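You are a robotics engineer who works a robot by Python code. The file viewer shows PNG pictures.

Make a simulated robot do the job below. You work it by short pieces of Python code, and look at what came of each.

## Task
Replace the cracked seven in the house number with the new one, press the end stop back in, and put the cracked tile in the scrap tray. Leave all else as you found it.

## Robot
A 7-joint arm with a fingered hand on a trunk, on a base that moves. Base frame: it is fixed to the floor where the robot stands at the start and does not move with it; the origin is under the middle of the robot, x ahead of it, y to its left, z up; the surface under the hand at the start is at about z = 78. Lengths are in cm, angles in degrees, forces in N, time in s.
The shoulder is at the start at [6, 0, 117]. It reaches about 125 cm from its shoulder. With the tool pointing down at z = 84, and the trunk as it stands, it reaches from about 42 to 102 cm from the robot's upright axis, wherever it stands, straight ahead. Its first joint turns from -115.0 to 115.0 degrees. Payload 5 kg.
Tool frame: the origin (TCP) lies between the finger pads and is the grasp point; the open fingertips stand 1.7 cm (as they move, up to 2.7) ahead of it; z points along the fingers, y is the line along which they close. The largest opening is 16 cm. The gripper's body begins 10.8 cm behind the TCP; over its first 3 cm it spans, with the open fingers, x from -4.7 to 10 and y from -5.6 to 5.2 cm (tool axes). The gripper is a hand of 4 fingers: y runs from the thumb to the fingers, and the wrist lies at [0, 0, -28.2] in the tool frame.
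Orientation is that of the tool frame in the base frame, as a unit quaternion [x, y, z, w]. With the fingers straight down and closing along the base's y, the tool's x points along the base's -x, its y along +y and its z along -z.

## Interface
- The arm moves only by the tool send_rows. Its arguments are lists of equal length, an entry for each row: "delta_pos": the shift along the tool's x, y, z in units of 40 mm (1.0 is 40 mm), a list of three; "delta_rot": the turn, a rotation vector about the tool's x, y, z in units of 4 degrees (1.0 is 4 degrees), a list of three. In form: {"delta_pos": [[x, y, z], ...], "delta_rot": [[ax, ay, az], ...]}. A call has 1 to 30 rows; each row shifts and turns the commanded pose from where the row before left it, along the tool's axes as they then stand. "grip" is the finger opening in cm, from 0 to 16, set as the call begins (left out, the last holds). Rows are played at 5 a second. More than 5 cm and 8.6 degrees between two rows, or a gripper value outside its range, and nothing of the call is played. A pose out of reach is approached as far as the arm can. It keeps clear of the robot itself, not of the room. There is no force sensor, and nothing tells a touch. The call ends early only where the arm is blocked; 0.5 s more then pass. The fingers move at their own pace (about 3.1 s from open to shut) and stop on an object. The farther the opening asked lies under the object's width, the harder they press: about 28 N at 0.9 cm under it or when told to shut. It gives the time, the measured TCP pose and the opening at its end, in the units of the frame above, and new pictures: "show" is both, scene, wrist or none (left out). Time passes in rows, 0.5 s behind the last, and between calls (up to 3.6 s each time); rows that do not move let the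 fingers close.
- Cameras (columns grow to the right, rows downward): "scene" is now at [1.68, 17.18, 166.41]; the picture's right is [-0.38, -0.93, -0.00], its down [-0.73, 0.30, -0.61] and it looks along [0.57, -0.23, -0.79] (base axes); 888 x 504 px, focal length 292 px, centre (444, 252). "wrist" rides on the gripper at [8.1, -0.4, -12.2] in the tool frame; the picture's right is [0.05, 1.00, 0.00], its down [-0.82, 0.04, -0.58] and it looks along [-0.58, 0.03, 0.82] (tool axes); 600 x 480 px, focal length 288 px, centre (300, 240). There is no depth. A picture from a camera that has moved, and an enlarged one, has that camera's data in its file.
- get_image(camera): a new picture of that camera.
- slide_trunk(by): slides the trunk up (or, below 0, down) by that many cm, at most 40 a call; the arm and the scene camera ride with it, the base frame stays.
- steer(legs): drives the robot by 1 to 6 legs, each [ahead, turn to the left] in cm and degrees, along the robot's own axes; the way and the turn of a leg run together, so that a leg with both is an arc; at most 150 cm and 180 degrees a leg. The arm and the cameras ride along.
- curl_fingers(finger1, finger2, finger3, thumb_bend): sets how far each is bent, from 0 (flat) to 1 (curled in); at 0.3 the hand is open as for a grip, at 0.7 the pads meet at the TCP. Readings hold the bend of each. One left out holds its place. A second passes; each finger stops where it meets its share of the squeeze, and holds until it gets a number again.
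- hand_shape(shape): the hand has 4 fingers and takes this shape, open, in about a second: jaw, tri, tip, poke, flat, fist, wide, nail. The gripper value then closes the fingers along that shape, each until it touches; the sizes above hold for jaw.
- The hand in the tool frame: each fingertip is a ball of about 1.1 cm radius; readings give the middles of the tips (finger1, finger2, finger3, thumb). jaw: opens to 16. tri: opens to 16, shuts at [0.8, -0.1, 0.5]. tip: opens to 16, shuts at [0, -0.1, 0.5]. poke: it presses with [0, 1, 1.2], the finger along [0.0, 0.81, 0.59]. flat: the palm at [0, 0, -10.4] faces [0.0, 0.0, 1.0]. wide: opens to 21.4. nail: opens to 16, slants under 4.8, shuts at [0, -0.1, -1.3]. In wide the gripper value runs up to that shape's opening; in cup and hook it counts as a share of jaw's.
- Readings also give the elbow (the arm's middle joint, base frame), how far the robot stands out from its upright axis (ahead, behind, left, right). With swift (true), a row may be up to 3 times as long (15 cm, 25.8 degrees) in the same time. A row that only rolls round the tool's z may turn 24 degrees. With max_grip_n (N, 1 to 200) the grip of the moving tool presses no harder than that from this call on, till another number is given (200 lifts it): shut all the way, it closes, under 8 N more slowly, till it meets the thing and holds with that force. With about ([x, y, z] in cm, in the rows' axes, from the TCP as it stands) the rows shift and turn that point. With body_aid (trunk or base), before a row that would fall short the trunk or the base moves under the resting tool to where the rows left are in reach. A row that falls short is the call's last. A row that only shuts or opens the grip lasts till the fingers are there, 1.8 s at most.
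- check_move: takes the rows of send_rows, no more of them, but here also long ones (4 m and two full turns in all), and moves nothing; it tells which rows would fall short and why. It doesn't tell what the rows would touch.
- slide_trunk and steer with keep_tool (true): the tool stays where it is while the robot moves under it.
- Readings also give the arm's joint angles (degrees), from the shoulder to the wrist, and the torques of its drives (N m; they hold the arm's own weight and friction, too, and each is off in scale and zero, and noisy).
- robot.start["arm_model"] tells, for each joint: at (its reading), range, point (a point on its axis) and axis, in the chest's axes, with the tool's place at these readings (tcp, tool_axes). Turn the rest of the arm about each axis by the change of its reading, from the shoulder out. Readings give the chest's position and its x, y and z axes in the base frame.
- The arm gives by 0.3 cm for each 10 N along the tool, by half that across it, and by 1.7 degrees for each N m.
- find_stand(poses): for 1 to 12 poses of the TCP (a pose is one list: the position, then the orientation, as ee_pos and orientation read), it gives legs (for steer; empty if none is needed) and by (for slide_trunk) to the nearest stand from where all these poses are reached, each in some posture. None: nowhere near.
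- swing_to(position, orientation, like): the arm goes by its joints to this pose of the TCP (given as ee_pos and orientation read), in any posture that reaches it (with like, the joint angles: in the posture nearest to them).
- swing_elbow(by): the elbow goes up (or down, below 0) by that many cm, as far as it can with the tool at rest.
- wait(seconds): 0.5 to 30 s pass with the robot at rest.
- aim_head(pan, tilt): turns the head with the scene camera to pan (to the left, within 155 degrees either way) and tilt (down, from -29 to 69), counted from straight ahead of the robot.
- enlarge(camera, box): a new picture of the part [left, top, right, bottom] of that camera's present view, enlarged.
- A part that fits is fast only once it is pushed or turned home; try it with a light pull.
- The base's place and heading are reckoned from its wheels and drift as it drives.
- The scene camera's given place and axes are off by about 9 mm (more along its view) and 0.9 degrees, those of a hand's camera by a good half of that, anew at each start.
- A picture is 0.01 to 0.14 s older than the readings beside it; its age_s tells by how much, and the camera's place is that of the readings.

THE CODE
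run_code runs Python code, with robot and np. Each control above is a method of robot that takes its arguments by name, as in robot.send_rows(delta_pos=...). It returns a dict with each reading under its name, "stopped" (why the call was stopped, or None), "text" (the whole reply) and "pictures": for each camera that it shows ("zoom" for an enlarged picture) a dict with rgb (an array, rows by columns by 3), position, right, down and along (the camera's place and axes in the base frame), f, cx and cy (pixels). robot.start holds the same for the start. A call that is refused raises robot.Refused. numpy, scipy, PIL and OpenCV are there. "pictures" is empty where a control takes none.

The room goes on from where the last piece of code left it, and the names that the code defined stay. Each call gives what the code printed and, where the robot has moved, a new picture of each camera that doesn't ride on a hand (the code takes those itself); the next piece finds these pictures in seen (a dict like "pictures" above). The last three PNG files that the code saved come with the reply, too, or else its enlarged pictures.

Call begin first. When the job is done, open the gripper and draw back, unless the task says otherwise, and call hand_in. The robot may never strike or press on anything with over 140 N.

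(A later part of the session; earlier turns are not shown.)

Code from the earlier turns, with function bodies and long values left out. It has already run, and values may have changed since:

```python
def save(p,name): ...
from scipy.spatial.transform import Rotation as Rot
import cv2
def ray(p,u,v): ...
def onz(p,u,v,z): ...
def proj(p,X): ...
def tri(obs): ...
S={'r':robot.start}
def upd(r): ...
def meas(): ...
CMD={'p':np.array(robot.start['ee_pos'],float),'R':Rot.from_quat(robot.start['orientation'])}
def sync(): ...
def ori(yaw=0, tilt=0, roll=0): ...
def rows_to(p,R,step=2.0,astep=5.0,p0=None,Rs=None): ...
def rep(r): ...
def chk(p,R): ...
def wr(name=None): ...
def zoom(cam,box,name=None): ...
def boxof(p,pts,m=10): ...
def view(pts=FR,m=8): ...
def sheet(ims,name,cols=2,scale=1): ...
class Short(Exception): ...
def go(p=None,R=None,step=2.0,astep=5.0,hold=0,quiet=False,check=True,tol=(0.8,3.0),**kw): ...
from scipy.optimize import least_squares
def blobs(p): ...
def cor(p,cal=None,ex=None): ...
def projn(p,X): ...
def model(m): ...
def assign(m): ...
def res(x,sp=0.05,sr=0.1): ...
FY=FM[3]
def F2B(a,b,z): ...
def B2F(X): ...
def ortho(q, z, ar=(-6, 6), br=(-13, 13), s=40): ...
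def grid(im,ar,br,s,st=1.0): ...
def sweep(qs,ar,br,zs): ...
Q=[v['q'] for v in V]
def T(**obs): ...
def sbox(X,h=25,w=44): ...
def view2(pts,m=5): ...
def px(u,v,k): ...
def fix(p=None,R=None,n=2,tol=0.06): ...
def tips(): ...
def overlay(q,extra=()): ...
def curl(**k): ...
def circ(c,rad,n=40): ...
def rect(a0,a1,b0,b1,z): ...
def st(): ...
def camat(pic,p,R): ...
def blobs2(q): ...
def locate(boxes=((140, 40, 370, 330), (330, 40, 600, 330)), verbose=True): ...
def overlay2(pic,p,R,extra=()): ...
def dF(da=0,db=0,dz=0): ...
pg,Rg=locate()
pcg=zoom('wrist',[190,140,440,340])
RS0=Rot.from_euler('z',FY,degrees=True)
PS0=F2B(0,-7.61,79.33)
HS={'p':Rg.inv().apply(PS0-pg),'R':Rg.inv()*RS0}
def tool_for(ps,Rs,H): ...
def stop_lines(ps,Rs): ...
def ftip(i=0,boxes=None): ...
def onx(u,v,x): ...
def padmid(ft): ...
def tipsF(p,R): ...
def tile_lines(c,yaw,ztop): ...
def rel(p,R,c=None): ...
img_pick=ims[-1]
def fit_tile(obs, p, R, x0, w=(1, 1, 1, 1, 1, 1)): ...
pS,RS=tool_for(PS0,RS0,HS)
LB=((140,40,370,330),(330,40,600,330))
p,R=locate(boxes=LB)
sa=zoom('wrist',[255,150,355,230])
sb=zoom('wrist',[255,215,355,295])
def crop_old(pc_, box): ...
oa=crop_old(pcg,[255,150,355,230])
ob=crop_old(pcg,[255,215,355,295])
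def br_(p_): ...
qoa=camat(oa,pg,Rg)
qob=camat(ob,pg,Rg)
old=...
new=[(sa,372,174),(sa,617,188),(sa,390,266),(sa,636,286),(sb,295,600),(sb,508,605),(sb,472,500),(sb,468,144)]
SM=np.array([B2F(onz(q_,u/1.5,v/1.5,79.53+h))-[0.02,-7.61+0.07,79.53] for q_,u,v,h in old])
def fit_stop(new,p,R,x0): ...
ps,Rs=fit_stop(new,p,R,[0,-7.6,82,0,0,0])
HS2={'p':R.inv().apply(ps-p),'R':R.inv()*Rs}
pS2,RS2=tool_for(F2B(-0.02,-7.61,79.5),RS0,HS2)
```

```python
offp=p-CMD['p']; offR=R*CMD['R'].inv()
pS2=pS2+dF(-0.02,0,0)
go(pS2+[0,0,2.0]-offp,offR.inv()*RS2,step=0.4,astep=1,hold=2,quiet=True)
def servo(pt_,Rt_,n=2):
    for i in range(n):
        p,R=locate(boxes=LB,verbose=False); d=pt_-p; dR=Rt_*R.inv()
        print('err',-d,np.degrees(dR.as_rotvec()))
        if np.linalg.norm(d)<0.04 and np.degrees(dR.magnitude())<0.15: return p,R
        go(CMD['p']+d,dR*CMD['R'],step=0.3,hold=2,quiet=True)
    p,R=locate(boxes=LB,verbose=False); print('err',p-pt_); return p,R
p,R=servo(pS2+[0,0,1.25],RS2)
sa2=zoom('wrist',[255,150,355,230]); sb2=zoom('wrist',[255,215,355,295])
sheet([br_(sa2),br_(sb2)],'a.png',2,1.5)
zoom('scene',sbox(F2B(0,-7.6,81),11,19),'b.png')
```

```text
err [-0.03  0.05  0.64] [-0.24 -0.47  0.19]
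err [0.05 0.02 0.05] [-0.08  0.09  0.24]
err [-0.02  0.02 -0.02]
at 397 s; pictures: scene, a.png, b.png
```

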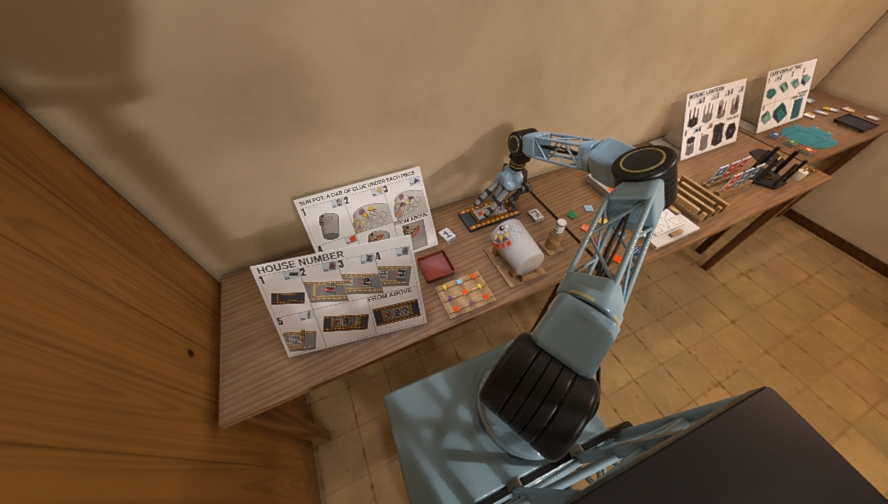

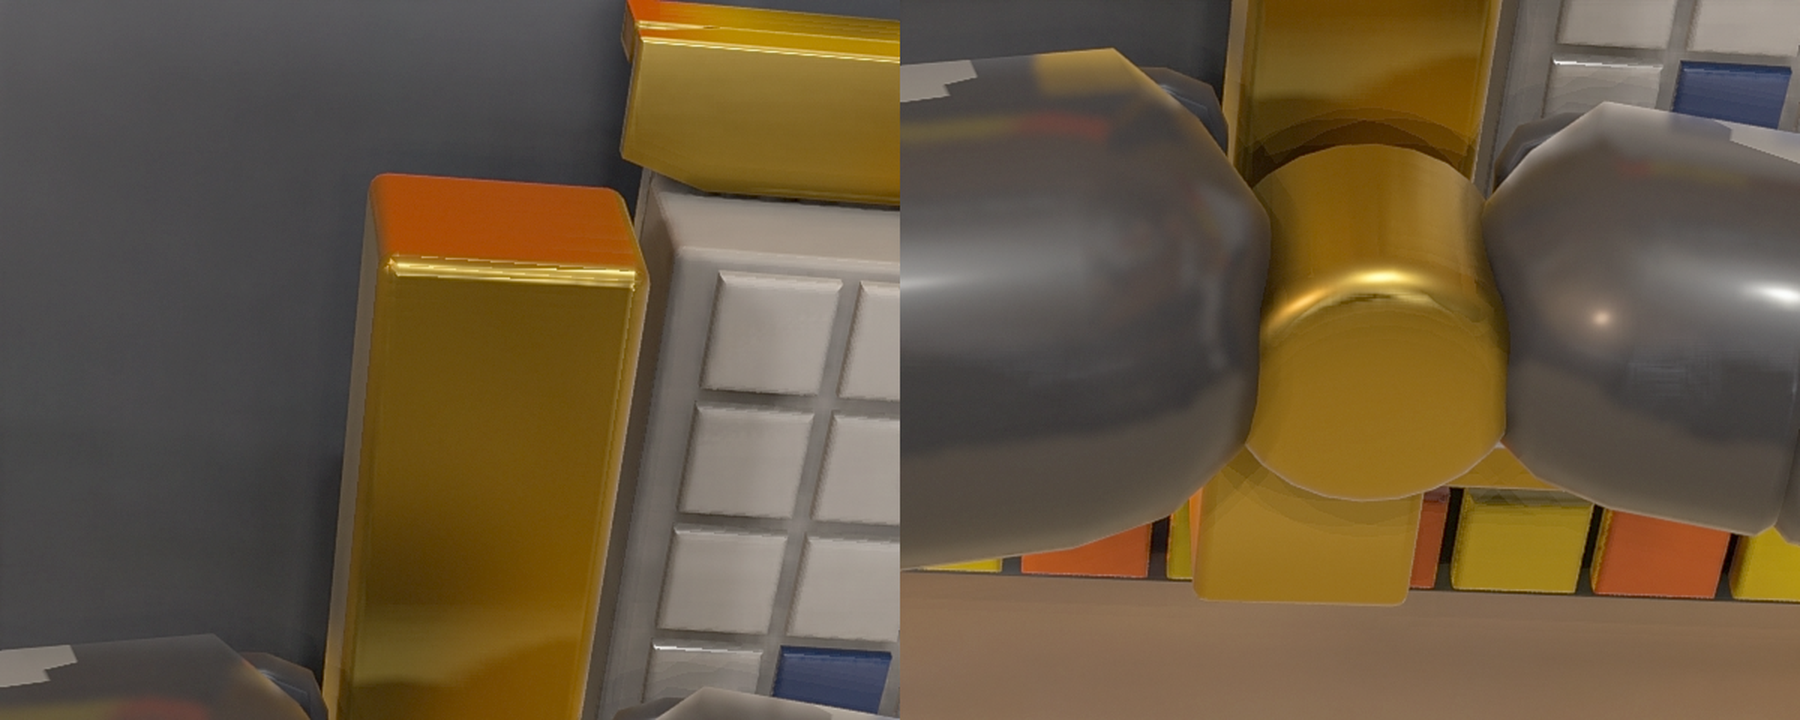

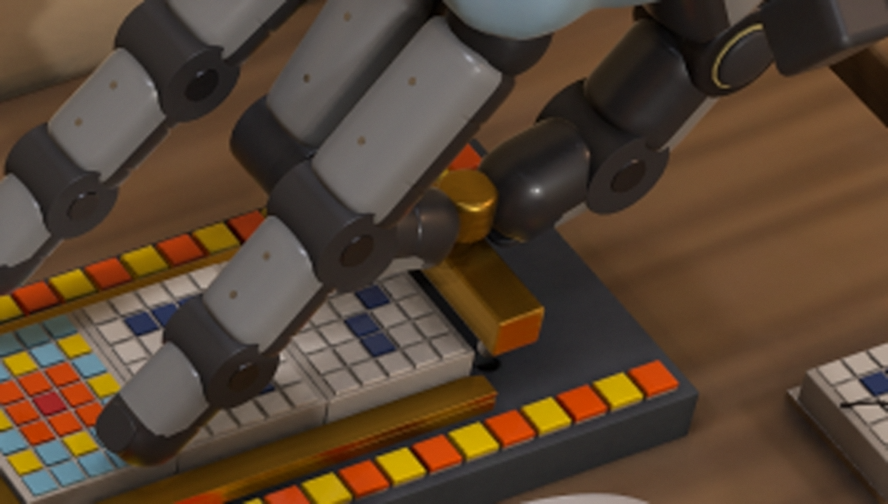

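```python
off0=p-CMD['p']; ims=[]
for k in range(6):
    go(CMD['p']+[0,0,-0.2],step=0.1,hold=1,quiet=True)
    p,R=locate(boxes=LB,verbose=False); lag=p-CMD['p']-off0
    print('above seat',(p-pS2),'lag',lag,'dr',np.degrees((R*RS2.inv()).as_rotvec()),S['r']['fingertips'][1::2],S['r']['joint torques'][1:5])
    if lag[2]>0.16: break
sa2=zoom('wrist',[255,150,355,230]); sb2=zoom('wrist',[255,215,355,295])
sheet([br_(sa2),br_(sb2)],'a.png',2,1.5)
zoom('scene',sbox(F2B(0,-7.6,81),11,19),'b.png')
```

```text
above seat [-0.05 -0.08  1.05] lag [-0.02 -0.1   0.02] dr [-0.05 -0.46  0.29] [[0.0, 1.43, -1.31], [0.0, -1.68, -1.48]] [-43.76, 15.4, -6.57, 0.25]
above seat [-0.03 -0.11  0.88] lag [-0.01 -0.13  0.05] dr [-0.07 -0.49  0.29] [[0.0, 1.43, -1.31], [0.0, -1.68, -1.48]] [-44.59, 15.82, -6.73, 0.45]
above seat [-0.04  0.01  0.62] lag [-0.02 -0.01 -0.  ] dr [ 0.01 -0.35  0.34] [[0.0, 1.43, -1.31], [0.0, -1.68, -1.48]] [-43.85, 15.71, -6.75, 0.23]
above seat [-0.02 -0.03  0.39] lag [ 0.01 -0.04 -0.04] dr [-0.04 -0.44  0.38] [[0.0, 1.43, -1.31], [0.0, -1.68, -1.48]] [-42.6, 15.02, -7.54, 0.22]
above seat [-0.   -0.07  0.25] lag [ 0.02 -0.09  0.02] dr [-0.01 -0.34  0.42] [[0.0, 1.43, -1.31], [0.0, -1.68, -1.48]] [-43.78, 15.09, -8.26, -0.02]
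above seat [ 0.01 -0.07  0.06] lag [ 0.03 -0.09  0.03] dr [-0.02 -0.3   0.46] [[0.0, 1.43, -1.31], [0.0, -1.68, -1.48]] [-43.88, 15.95, -7.22, 0.01]
at 402 s; pictures: scene, a.png, b.png
```

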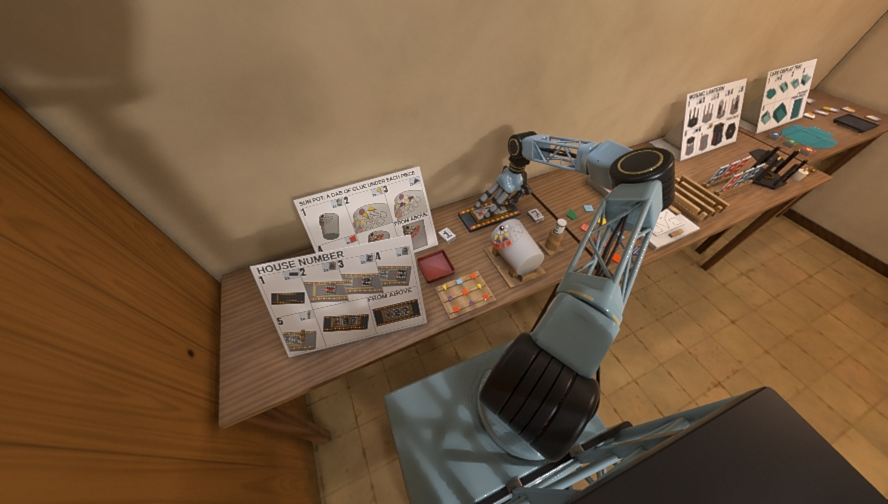

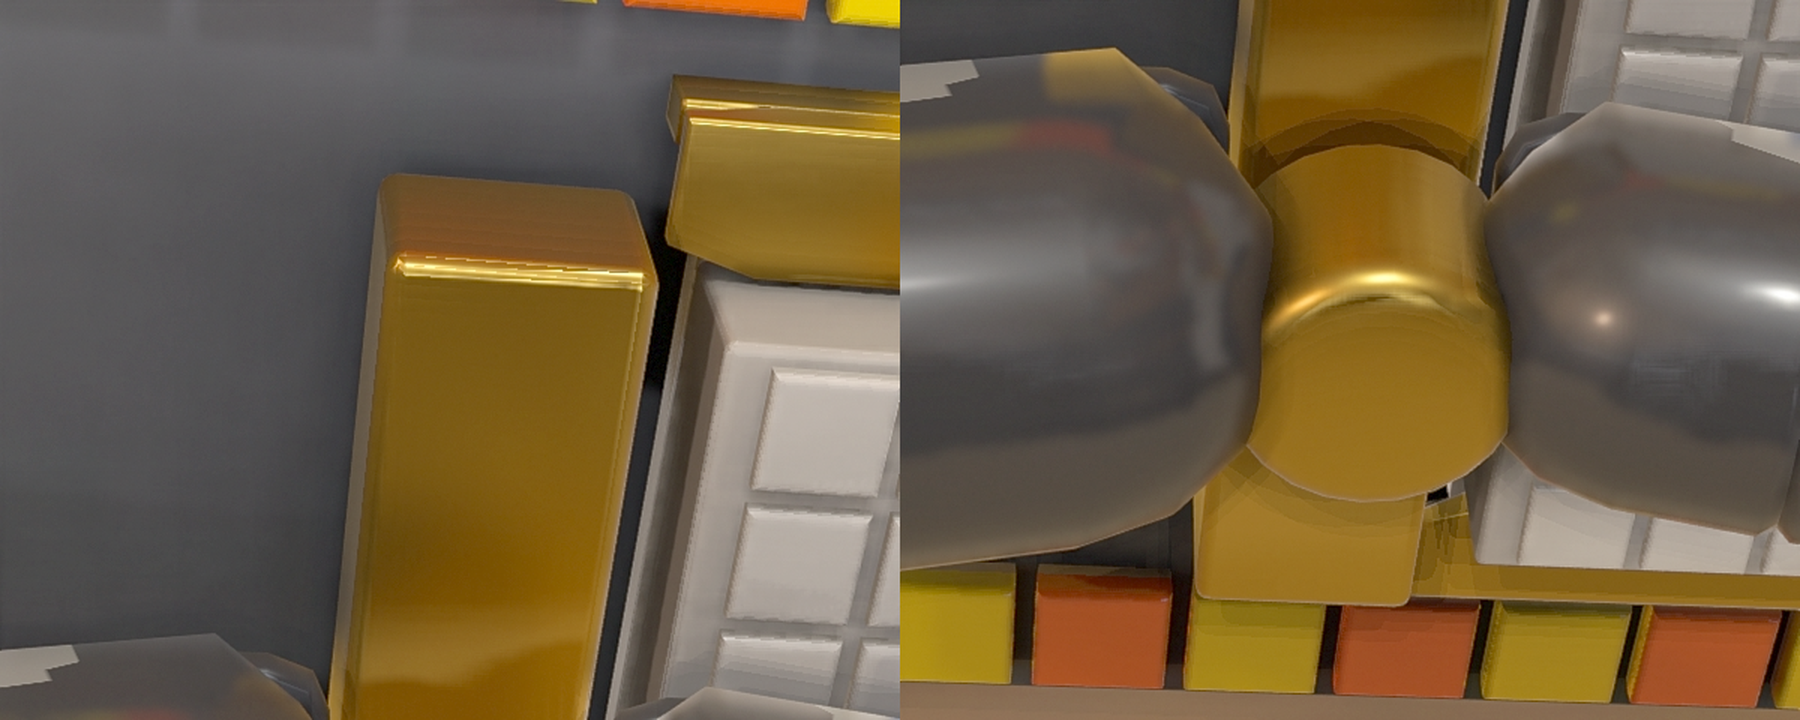

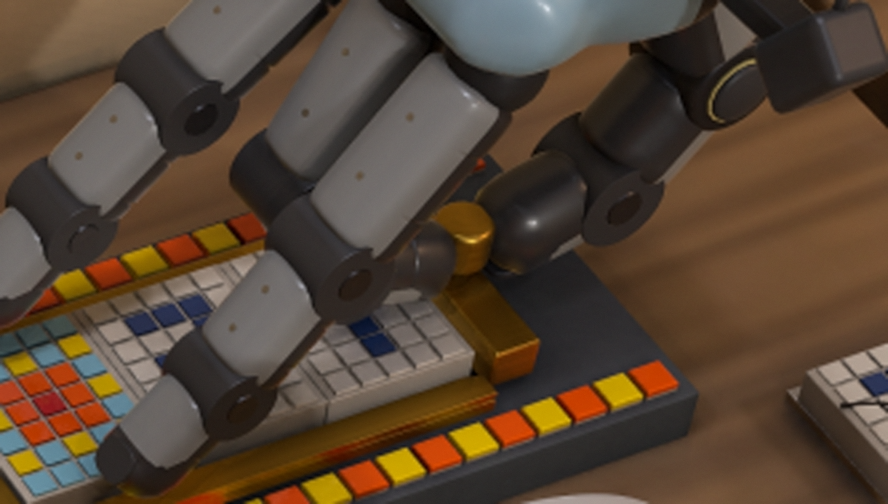

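```python
for k in range(3):
    go(CMD['p']+[0,0.02,-0.12],step=0.1,hold=1,quiet=True)
    p,R=locate(boxes=LB,verbose=False); lag=p-CMD['p']-off0
    print('above seat',(p-pS2),'lag',lag,'dr',np.degrees((R*RS2.inv()).as_rotvec()),S['r']['fingertips'][1::2],S['r']['joint torques'][1:5])
    if lag[2]>0.16: break
ims=[br_(zoom('wrist',[230,140,380,260]))]
go(CMD['p']+[0,0,0.12],hold=1,quiet=True)
for g in (1.6,2.6):
    go(grip=g,hold=4,quiet=True); print(S['r']['fingertips'])
ims.append(br_(zoom('wrist',[230,140,380,260])))
go(CMD['p']+[0,0,3],step=0.6,quiet=True); go(CMD['p']+[0,0,5],ori(FY),step=1.5,hold=1,quiet=True)
sheet(ims,'a.png',2,1.5)
zoom('scene',sbox(F2B(0,-7.6,81),11,19),'b.png')
```

```text
above seat [-0.04 -0.06  0.02] lag [-0.01 -0.1   0.11] dr [-0.05 -0.29  0.49] [[0.0, 1.43, -1.31], [0.0, -1.68, -1.48]] [-44.2, 15.5, -7.05, 0.33]
above seat [-0.01 -0.03 -0.04] lag [ 0.01 -0.09  0.17] dr [-0.03 -0.25  0.47] [[0.0, 1.43, -1.31], [0.0, -1.68, -1.48]] [-42.73, 14.89, -6.05, 0.57]
[[3.0, 11.53, -0.69], [0.0, 1.73, -1.24], [-3.06, 12.65, -1.55], [0.07, -2.15, -1.46]]
[[3.03, 12.49, -1.45], [-0.06, 2.52, -1.13], [-3.04, 12.49, -1.52], [-0.01, -2.63, -1.35]]
at 410 s; pictures: scene, a.png, b.png
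```

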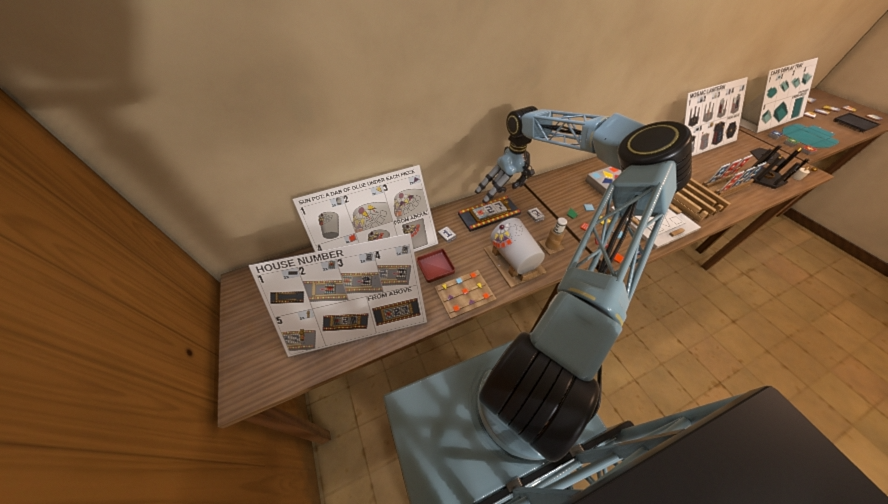

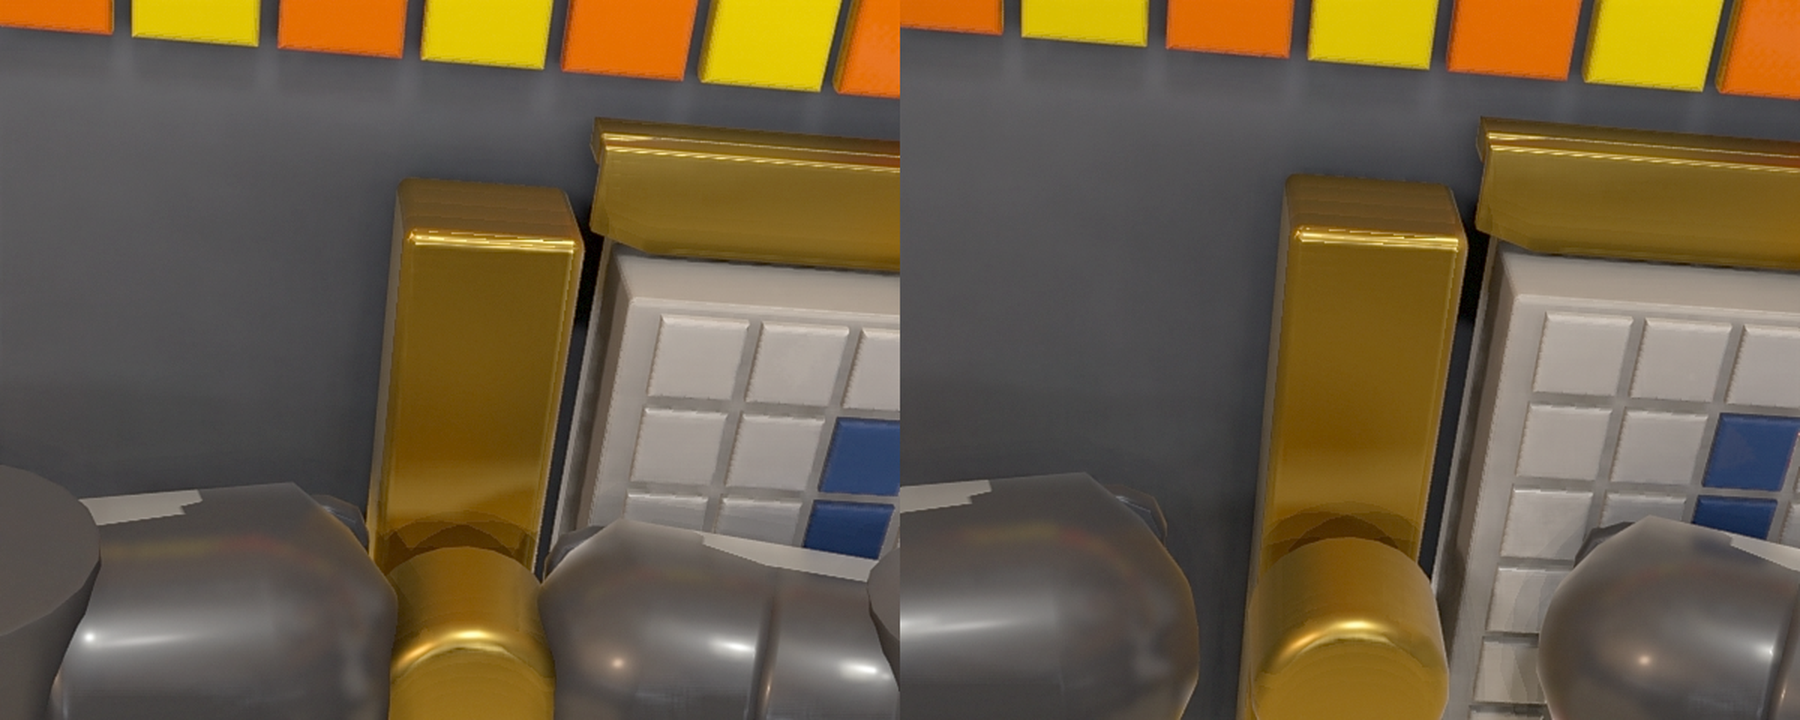

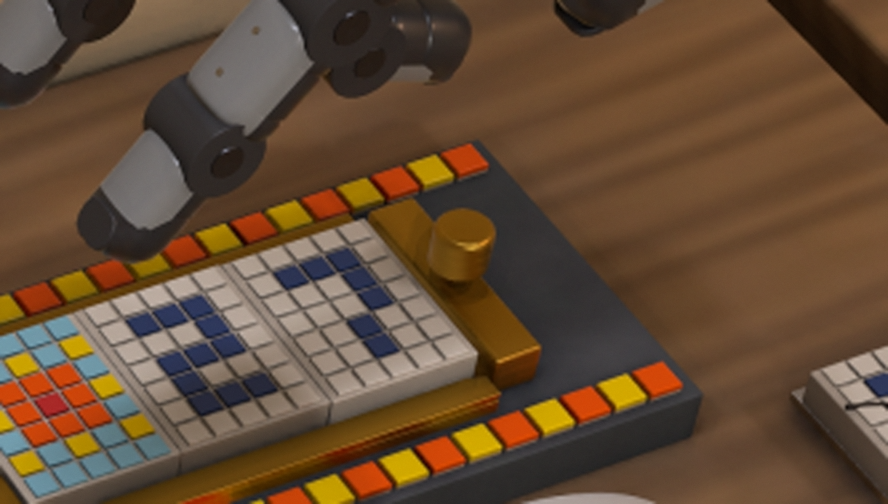

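```python
r=upd(robot.hand_shape(shape='tip')); r=upd(robot.wait(seconds=2))
def oblique():
    go([72,-40,90],ori(0,-22),step=2,astep=5,hold=2,quiet=True)
    p,R=locate(boxes=((140,60,370,330),(330,60,560,330)))
    q=camat(wr(),p,R); u,v=proj(q,F2B(0,-7,81)); return camat(zoom('wrist',[u-50,v-42,u+50,v+38]),p,R)
o1=oblique()
ar=(-5.5,7);br=(-10,-4)
sheet([grid(ortho(q_,80.6,ar,br,70),ar,br,70) for q_ in (Q[10],o1)],'a.png',2,1)
curl(finger1=0.02,finger2=0.02,finger3=0.02,thumb_bend=0.2); r=upd(robot.wait(seconds=1.5)); print(r['fingertips'])
RD=ori(FY,0,3); th=np.array(r['fingertips'][3])
go(F2B(0,-7.6,88)-RD.apply(th),RD,step=2,astep=4,quiet=True)
go(F2B(0,-7.6,84.4)-RD.apply(th),RD,step=1,hold=2,quiet=True)
LB=((0,40,300,280),(200,40,500,280))
t,p,R=ftip(3)
d=F2B(0,-7.55,84.0)-t; go(CMD['p']+d,step=0.4,hold=2,quiet=True); t,p,R=ftip(3)
zoom('scene',sbox(F2B(0,-7.6,83),14,25),'b.png')
```

```text
locate n [27, 36] rms 0.56 vs meas [-0.04 -0.13 -0.02 -0.07  0.07 -0.05] vs cmd [ 0.24  0.14 -0.04] [-0.28  0.05 -0.21] F [-4.03 -5.98 89.96]
21.59 [0.01, 0.03, 0.02, 0.16] [[3.03, 12.49, -1.45], [-0.02, 12.25, -1.25], [-3.07, 12.38, -1.39], [-0.01, -10.37, -0.19]]
[[3.03, 12.49, -1.45], [0.05, 12.46, -1.37], [-3.07, 12.38, -1.39], [-0.01, -10.37, -0.19]]
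tip [ 0.2  -7.58 84.34] tool [-0.01, -10.37, -0.19] dp [ 0.19  0.03 -0.07] dr [-0.03  0.11  0.1 ] tq [-41.68, 16.67, -6.07, 0.21]
tip [-0.03 -7.6  84.01] tool [-0.01, -10.37, -0.19] dp [ 0.16 -0.02 -0.06] dr [-0.04  0.03  0.12] tq [-40.85, 15.83, -7.37, 0.35]
at 420 s; pictures: scene, a.png, b.png
```

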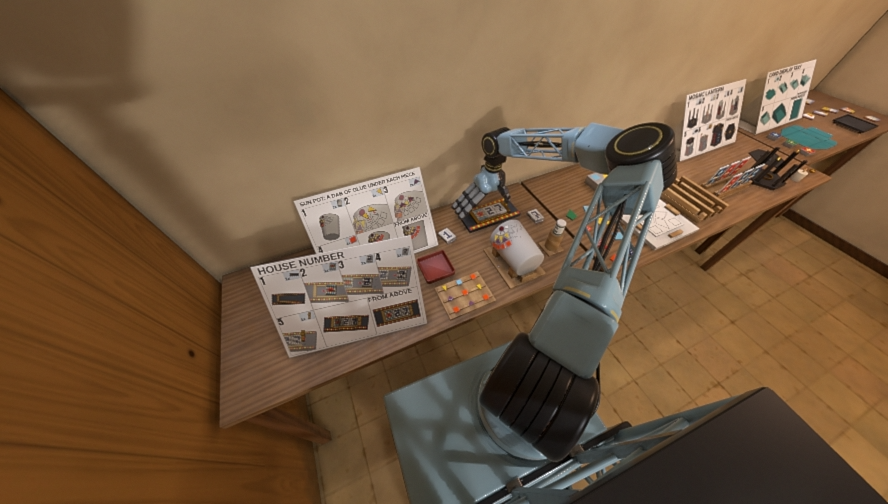

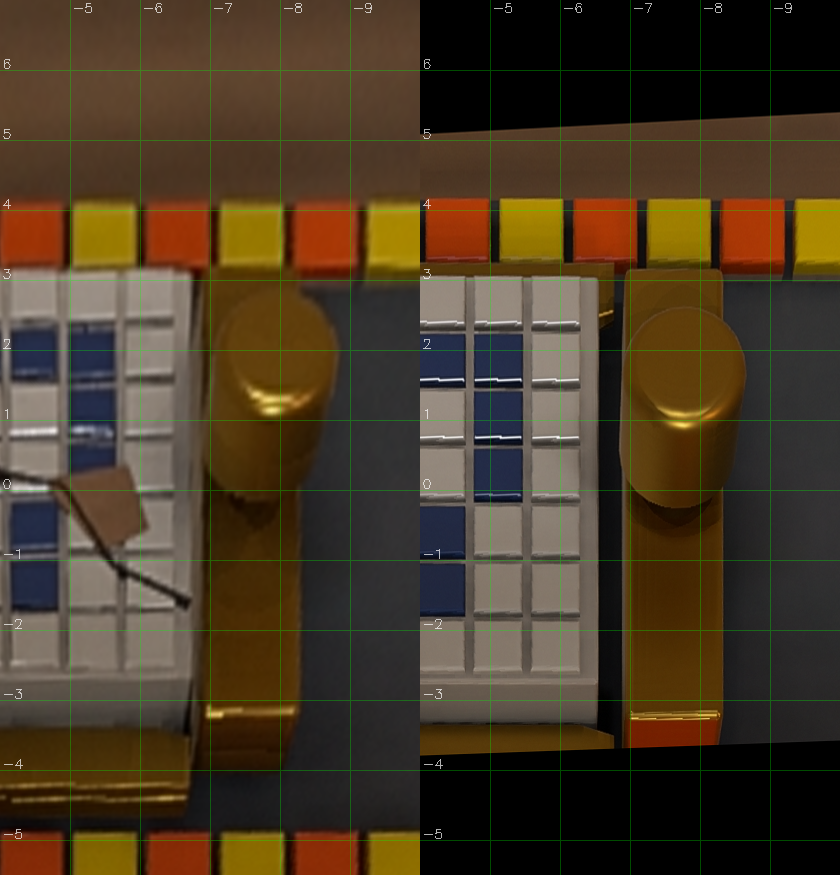

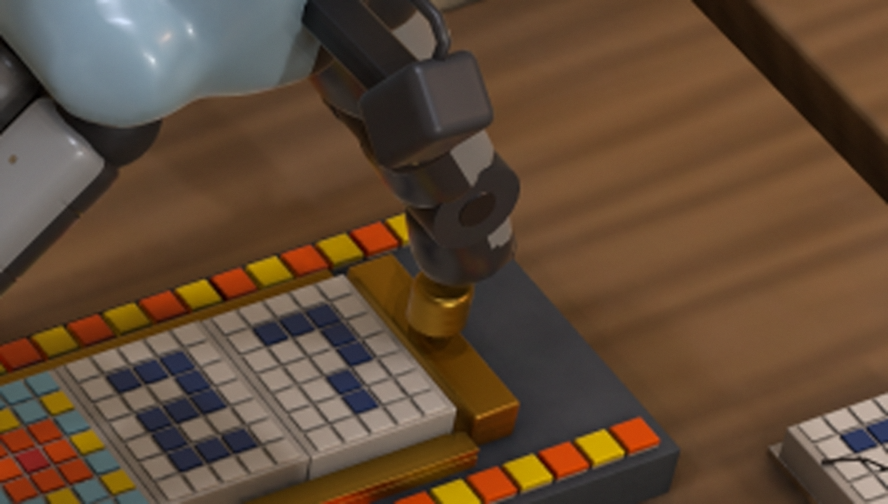

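```python
tq0=np.array(S['r']['joint torques'])
for dz in (-0.5,-0.3,-0.3,-0.25,-0.2):
    go(CMD['p']+[0,0,dz],step=0.2,hold=1,quiet=True,tol=(1.2,5)); t,p,R=ftip(3)
    if abs(B2F(t)[1]+7.6)>0.45 or abs(B2F(t)[0])>0.4: print('drift'); break
r=upd(robot.wait(seconds=1)); t,p,R=ftip(3)
zoom('scene',sbox(F2B(0,-7.6,83),14,25),'b.png')
```

```text
tip [-0.08 -7.4  83.52] tool [0.07, -10.34, -0.06] dp [0.17 0.14 0.01] dr [-0.41  0.01  0.16] tq [-38.15, 14.61, -6.04, 0.69]
tip [-0.   -7.66 83.56] tool [-0.01, -10.5, -0.3] dp [0.19 0.05 0.04] dr [-0.83 -0.01  0.08] tq [-37.29, 13.75, -6.32, 0.67]
tip [ 0.02 -7.72 83.52] tool [-0.01, -10.5, -0.3] dp [ 0.23 -0.01  0.23] dr [-1.18 -0.06 -0.02] tq [-36.32, 12.63, -6.43, 0.46]
tip [ 0.01 -7.7  83.52] tool [-0.01, -10.5, -0.3] dp [0.22 0.01 0.41] dr [-1.6  -0.12 -0.01] tq [-34.86, 12.53, -4.72, 0.81]
tip [-0.06 -7.73 83.61] tool [0.06, -10.57, -0.45] dp [0.2  0.06 0.5 ] dr [-1.87 -0.24  0.06] tq [-33.36, 10.49, -6.34, 0.77]
tip [-0.05 -7.72 83.61] tool [0.06, -10.57, -0.45] dp [0.21 0.07 0.47] dr [-2.03 -0.19  0.07] tq [-33.45, 10.75, -6.13, 0.96]
at 425 s; pictures: scene, b.png
```

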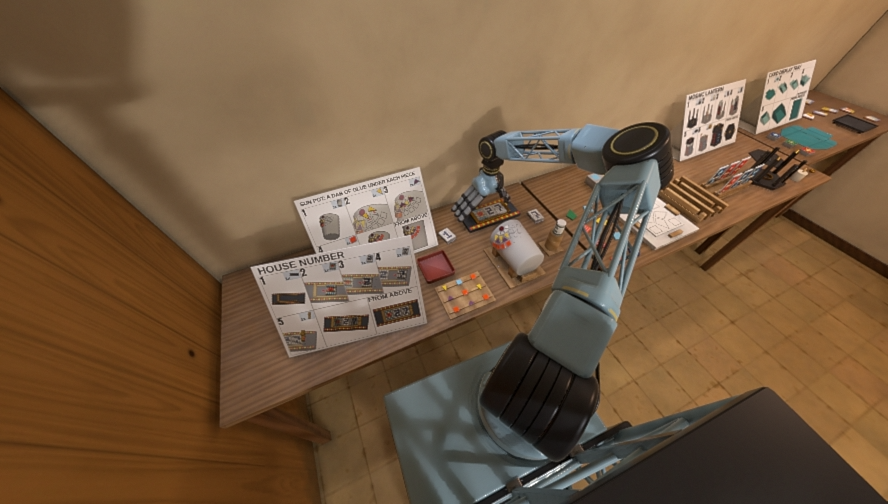

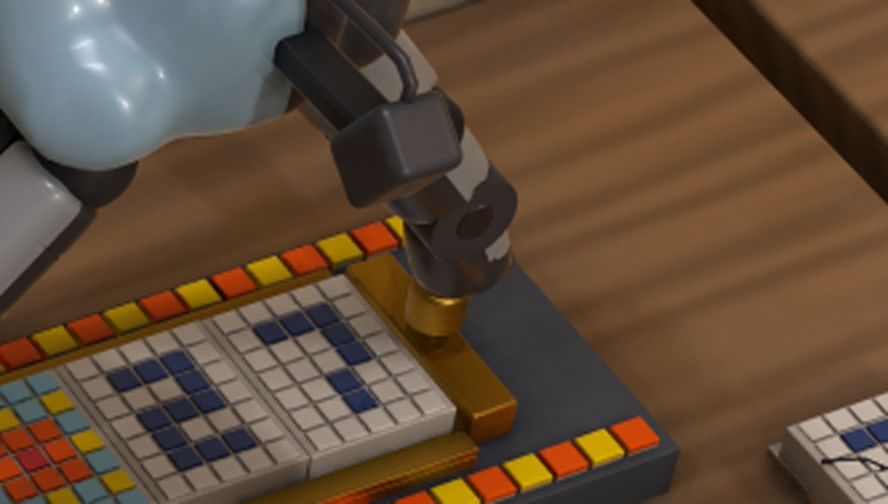

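```python
for dz in (-0.25,-0.25):
    go(CMD['p']+[0,0,dz],step=0.2,hold=1,quiet=True,tol=(1.5,6)); t,p,R=ftip(3)
    if abs(B2F(t)[1]+7.6)>0.45 or abs(B2F(t)[0])>0.4: print('drift'); break
go(CMD['p']+[0,0,2.5],step=0.3,quiet=True); go(CMD['p']+[0,0,4],step=1.5,quiet=True)
r=upd(robot.hand_shape(shape='tip')); r=upd(robot.wait(seconds=1))
o2=oblique()
sheet([grid(ortho(q_,80.6,ar,br,70),ar,br,70) for q_ in (Q[10],o1,o2)],'a.png',3,1)
```

```text
tip [-0.05 -7.67 83.57] tool [0.06, -10.57, -0.45] dp [0.24 0.11 0.61] dr [-2.43 -0.22 -0.13] tq [-32.1, 9.64, -5.95, 0.7]
tip [-0.05 -7.71 83.54] tool [0.06, -10.57, -0.45] dp [0.25 0.07 0.72] dr [-3.04 -0.27 -0.1 ] tq [-31.19, 7.4, -5.76, 0.67]
locate n [26, 37] rms 0.5 vs meas [ 0.02 -0.05 -0.01 -0.01  0.18  0.05] vs cmd [ 0.19 -0.16  0.13] [-0.16  0.39  0.25] F [-4.09 -6.28 90.13]
at 434 s; pictures: scene, a.png
```

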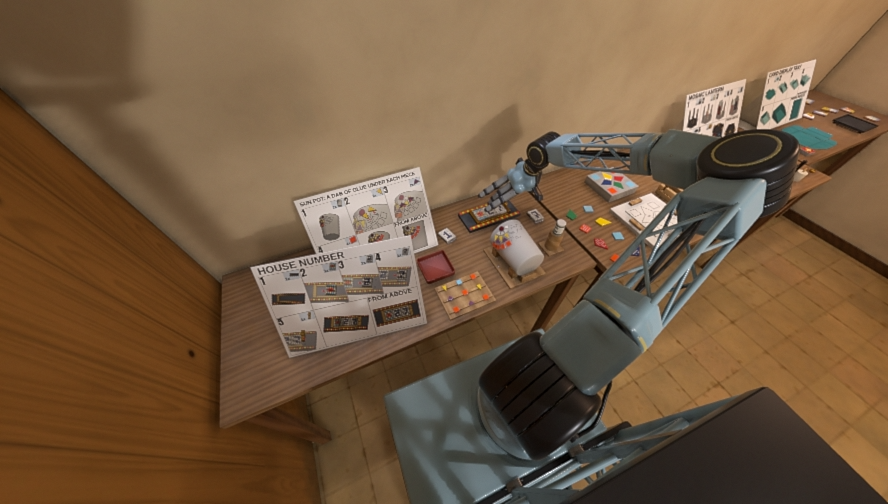

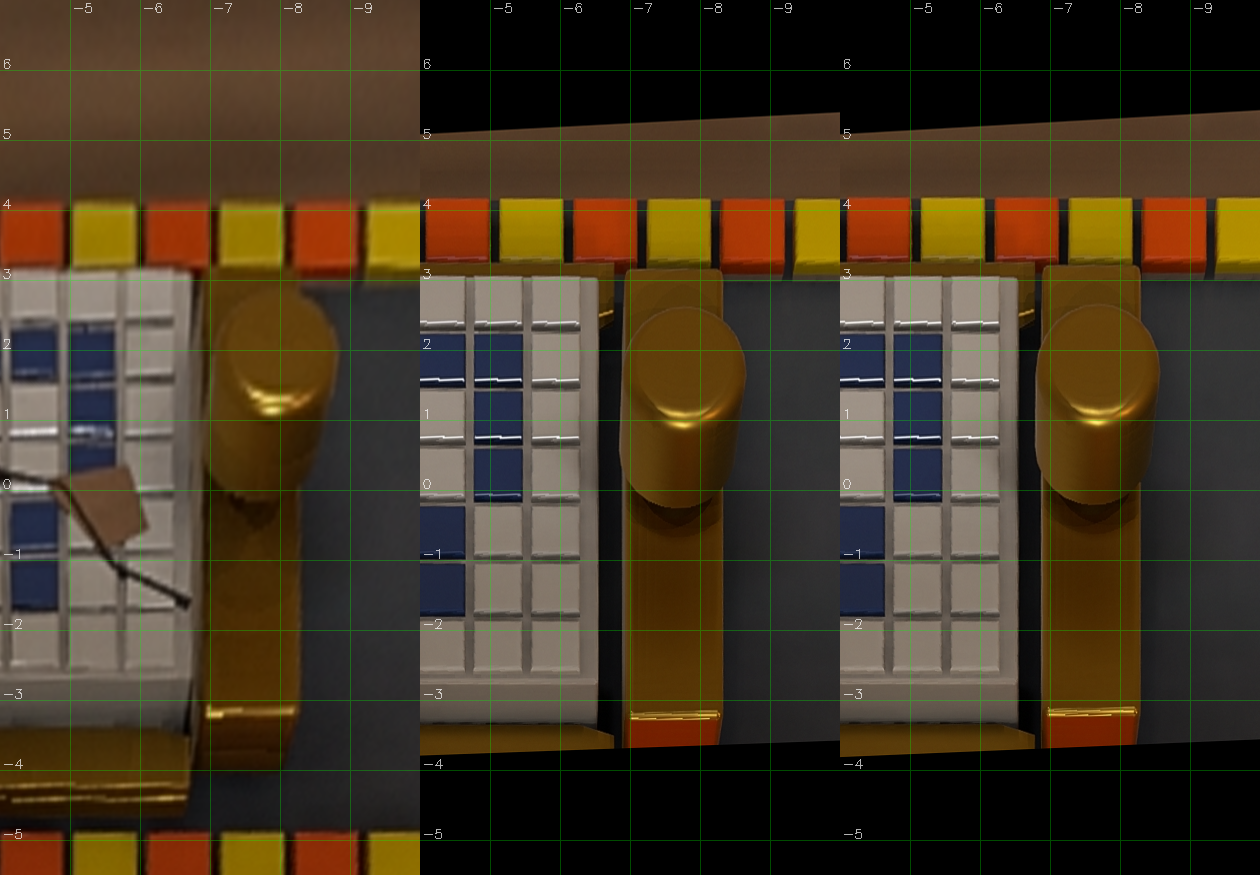

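```python
go([70,-48,92],ori(FY,0,1),step=2,astep=5,hold=2,quiet=True)
p,R=locate(boxes=((330,40,600,300),(400,100,600,300))); offC=p-CMD['p']
c2=camat(zoom('wrist',[180,50,340,178]),p,R)
sheet([c2,wr()],'a.png',2,1.5)
for i in range(4): r=curl(finger1=0.88,finger3=0.88,finger2=0.42,thumb_bend=0.3)
for i in range(3): r=curl(thumb_bend=0.68)
r=upd(robot.wait(seconds=1.5)); print(r['fingertips'],r['bend'])
```

```text
locate n [35, 29] rms 0.33 vs meas [ 0.15 -0.13  0.03  0.21 -0.02  0.1 ] vs cmd [ 0.18 -0.18  0.3 ] [0.13 0.07 0.07] F [ -6.41 -14.21  92.3 ]
15.74 [0.36, 0.35, 0.36, 0.29] [[2.97, 7.72, 1.16], [0.04, 7.96, 0.69], [-3.03, 7.7, 1.18], [0.05, -9.25, 0.39]]
10.64 [0.62, 0.42, 0.62, 0.31] [[3.01, 2.36, 1.27], [0.0, 6.7, 0.71], [-2.98, 2.29, 1.3], [-0.04, -9.37, 0.46]]
7.71 [0.79, 0.42, 0.79, 0.3] [[2.95, -1.04, -0.52], [0.0, 6.7, 0.71], [-2.93, -1.03, -0.57], [-0.06, -9.62, 0.3]]
7.22 [0.87, 0.42, 0.87, 0.3] [[2.96, -1.91, -2.37], [0.0, 6.7, 0.71], [-3.04, -1.84, -2.44], [-0.06, -9.62, 0.3]]
3.49 [0.88, 0.42, 0.88, 0.68] [[3.02, -2.02, -2.58], [0.0, 6.7, 0.71], [-3.02, -2.02, -2.58], [0.02, -3.07, 1.27]]
2.86 [0.88, 0.42, 0.88, 0.68] [[3.02, -2.02, -2.58], [0.0, 6.7, 0.71], [-3.02, -2.02, -2.58], [-0.05, -1.68, 0.45]]
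2.86 [0.88, 0.42, 0.88, 0.68] [[3.02, -2.02, -2.58], [0.0, 6.7, 0.71], [-3.02, -2.02, -2.58], [-0.05, -1.68, 0.45]]
[[3.02, -2.02, -2.58], [0.0, 6.7, 0.71], [-3.02, -2.02, -2.58], [-0.05, -1.68, 0.45]] [0.88, 0.42, 0.88, 0.68]
at 445 s; pictures: scene, a.png
```

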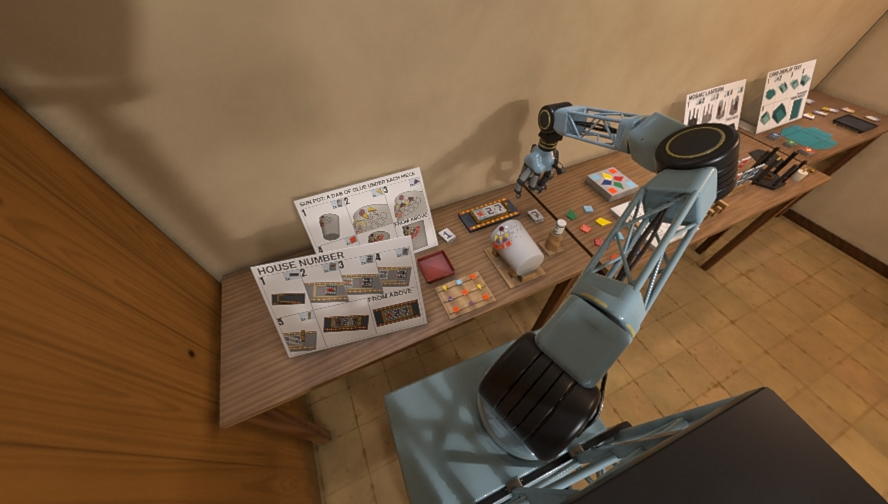

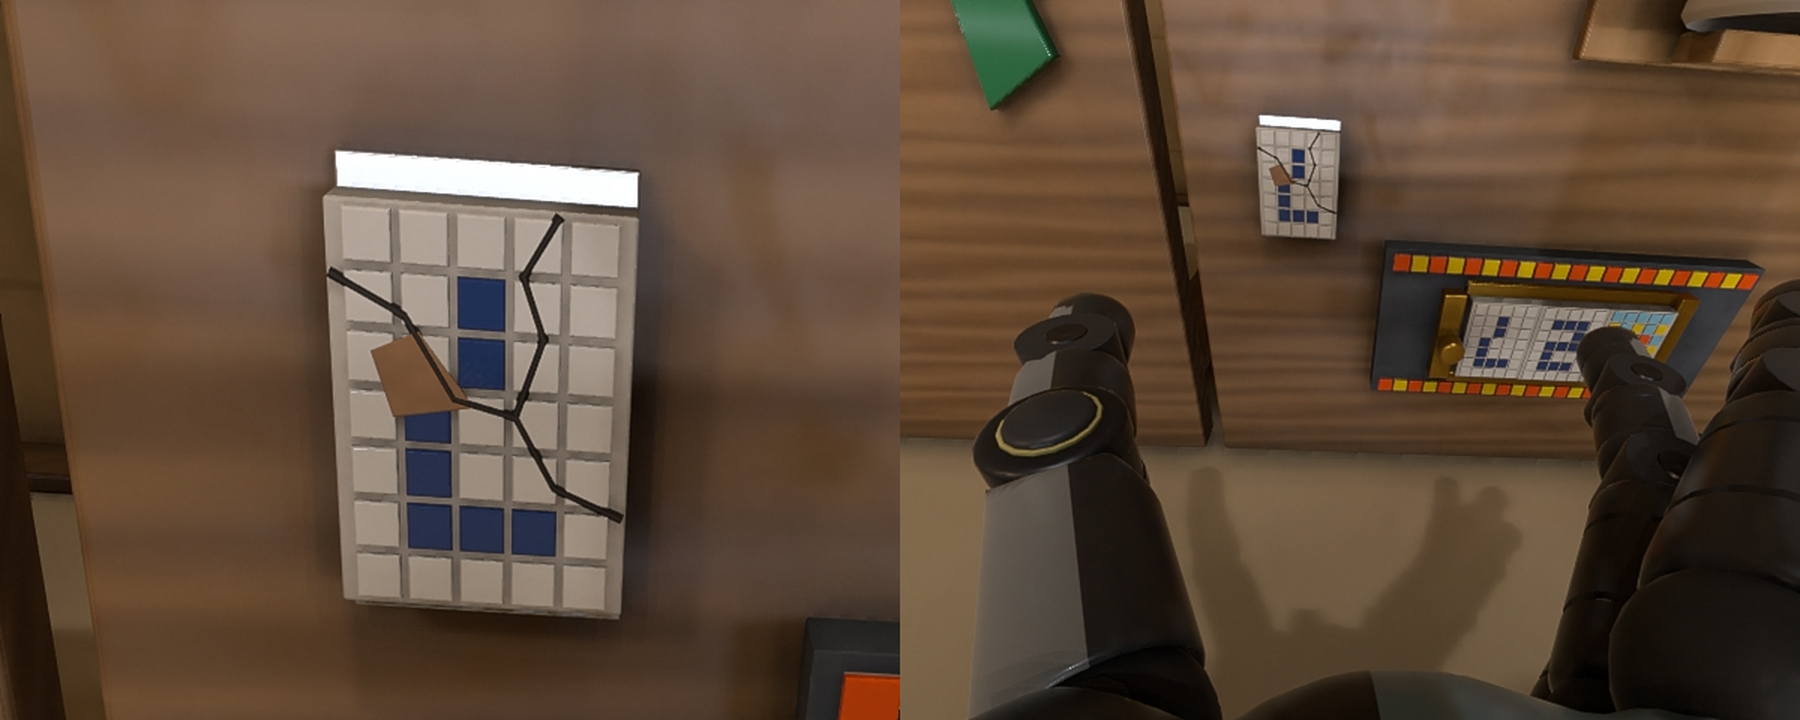

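```python
P4=[onz(c2,u/1.5,v/1.5,79.38) for u,v in ((324,196),(638,218),(619,615),(344,598))]
CN=np.mean(P4,0); yawN=np.degrees(np.arctan2(*(P4[2]+P4[3]-P4[0]-P4[1])[[1,0]])); print(CN,yawN,np.linalg.norm(P4[1]-P4[0]),np.linalg.norm(P4[2]-P4[1]))
ey=np.array([-np.sin(np.radians(yawN)),np.cos(np.radians(yawN)),0]); ex=np.array([ey[1],-ey[0],0])
RN=ori(yawN,0,1.0); ft=np.array(S['r']['fingertips']); TH=CN-ey*(2.22+1.3+0.5)
tp=np.r_[TH[:2],83]-RN.apply(ft[3])-offC*[1,1,0.4]
go(tp+[0,0,4],RN,step=1.5,quiet=True); go(tp,RN,step=1,hold=2,quiet=True,max_grip_n=15)
def tile_in_hand(pc_,pts,ztop):
    p,R=meas(); q=camat(pc_,p,R); return [onz(q,u,v,ztop) for u,v in pts]
p,R=meas(); print(rel(p,R))
go(CMD['p']+[0,0,-3.0],step=0.6,hold=2,quiet=True); p,R=meas(); print(rel(p,R),S['r']['joint torques'])
n2=zoom('wrist',[230,90,530,330])
sheet([overlay2(n2,p,R,tile_lines(CN,yawN,79.38))],'a.png',1,1.3)
zoom('scene',sbox([68,-52,81],20,35),'b.png')
```

```text
[ 67.95 -51.52  79.38] 1.9416370574916062 4.361405397518027 5.678896906897181
[array([-0.1 ,  4.5 , 82.85]), array([-0.03, -3.88, 83.  ])]
[array([-0.05,  4.61, 79.93]), array([ 0.01, -3.77, 80.08])] [-0.86, -44.77, 14.62, -7.14, 0.2, -0.01, 0.03]
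at 450 s; pictures: scene, a.png, b.png
```

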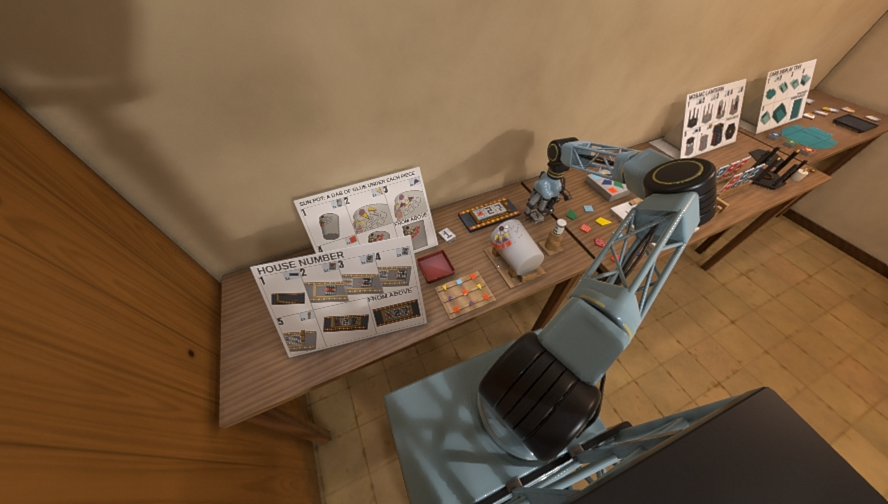

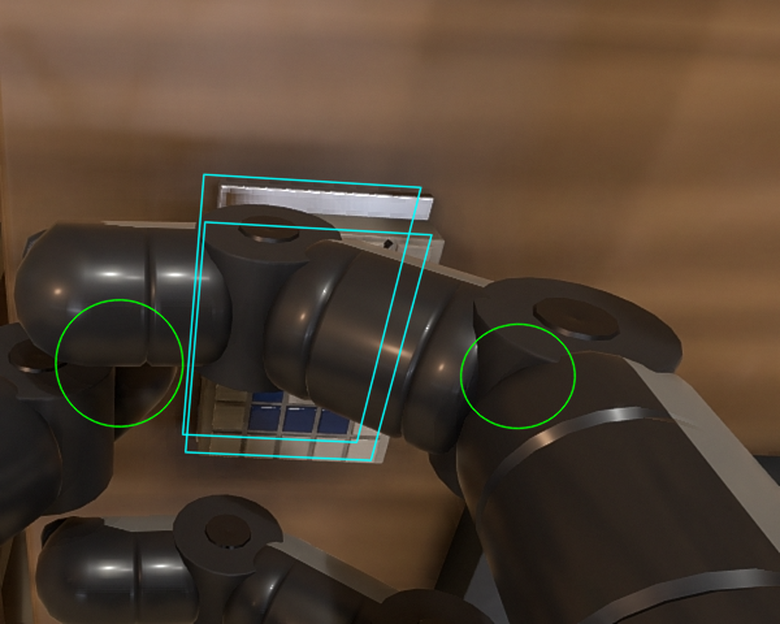

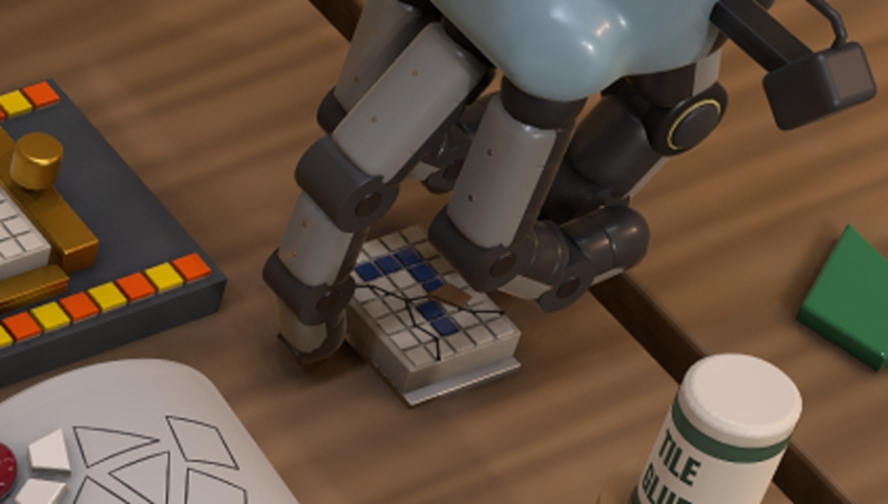

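```python
print(CMD['p'])
go(CMD['p']+ey*0.3+ex*0.05+[0,0,-0.35],hold=2,quiet=True); p,R=meas(); print(rel(p,R),S['r']['fingertips'][1::2],S['r']['joint torques'])
go(CMD['p']+[0,0,-0.12],hold=2,quiet=True); p,R=meas(); print(rel(p,R),S['r']['fingertips'][1::2],S['r']['joint torques'])
ims=[zoom('wrist',[230,90,530,330]),img_pick]
sheet(ims,'a.png',2,1.3)
```

```text
[ 67.8  -53.69  80.36]
[array([-0.02,  4.77, 79.64]), array([ 0.05, -3.62, 79.79])] [[0.0, 6.7, 0.71], [-0.05, -1.68, 0.45]] [-0.4, -43.1, 14.79, -7.02, 0.24, 0.22, -0.09]
[array([-0.15,  4.73, 79.4 ]), array([-0.08, -3.65, 79.55])] [[0.0, 6.7, 0.71], [-0.05, -1.68, 0.45]] [-0.94, -43.92, 14.26, -7.5, 0.23, -0.03, 0.08]
at 451 s; pictures: scene, a.png
```

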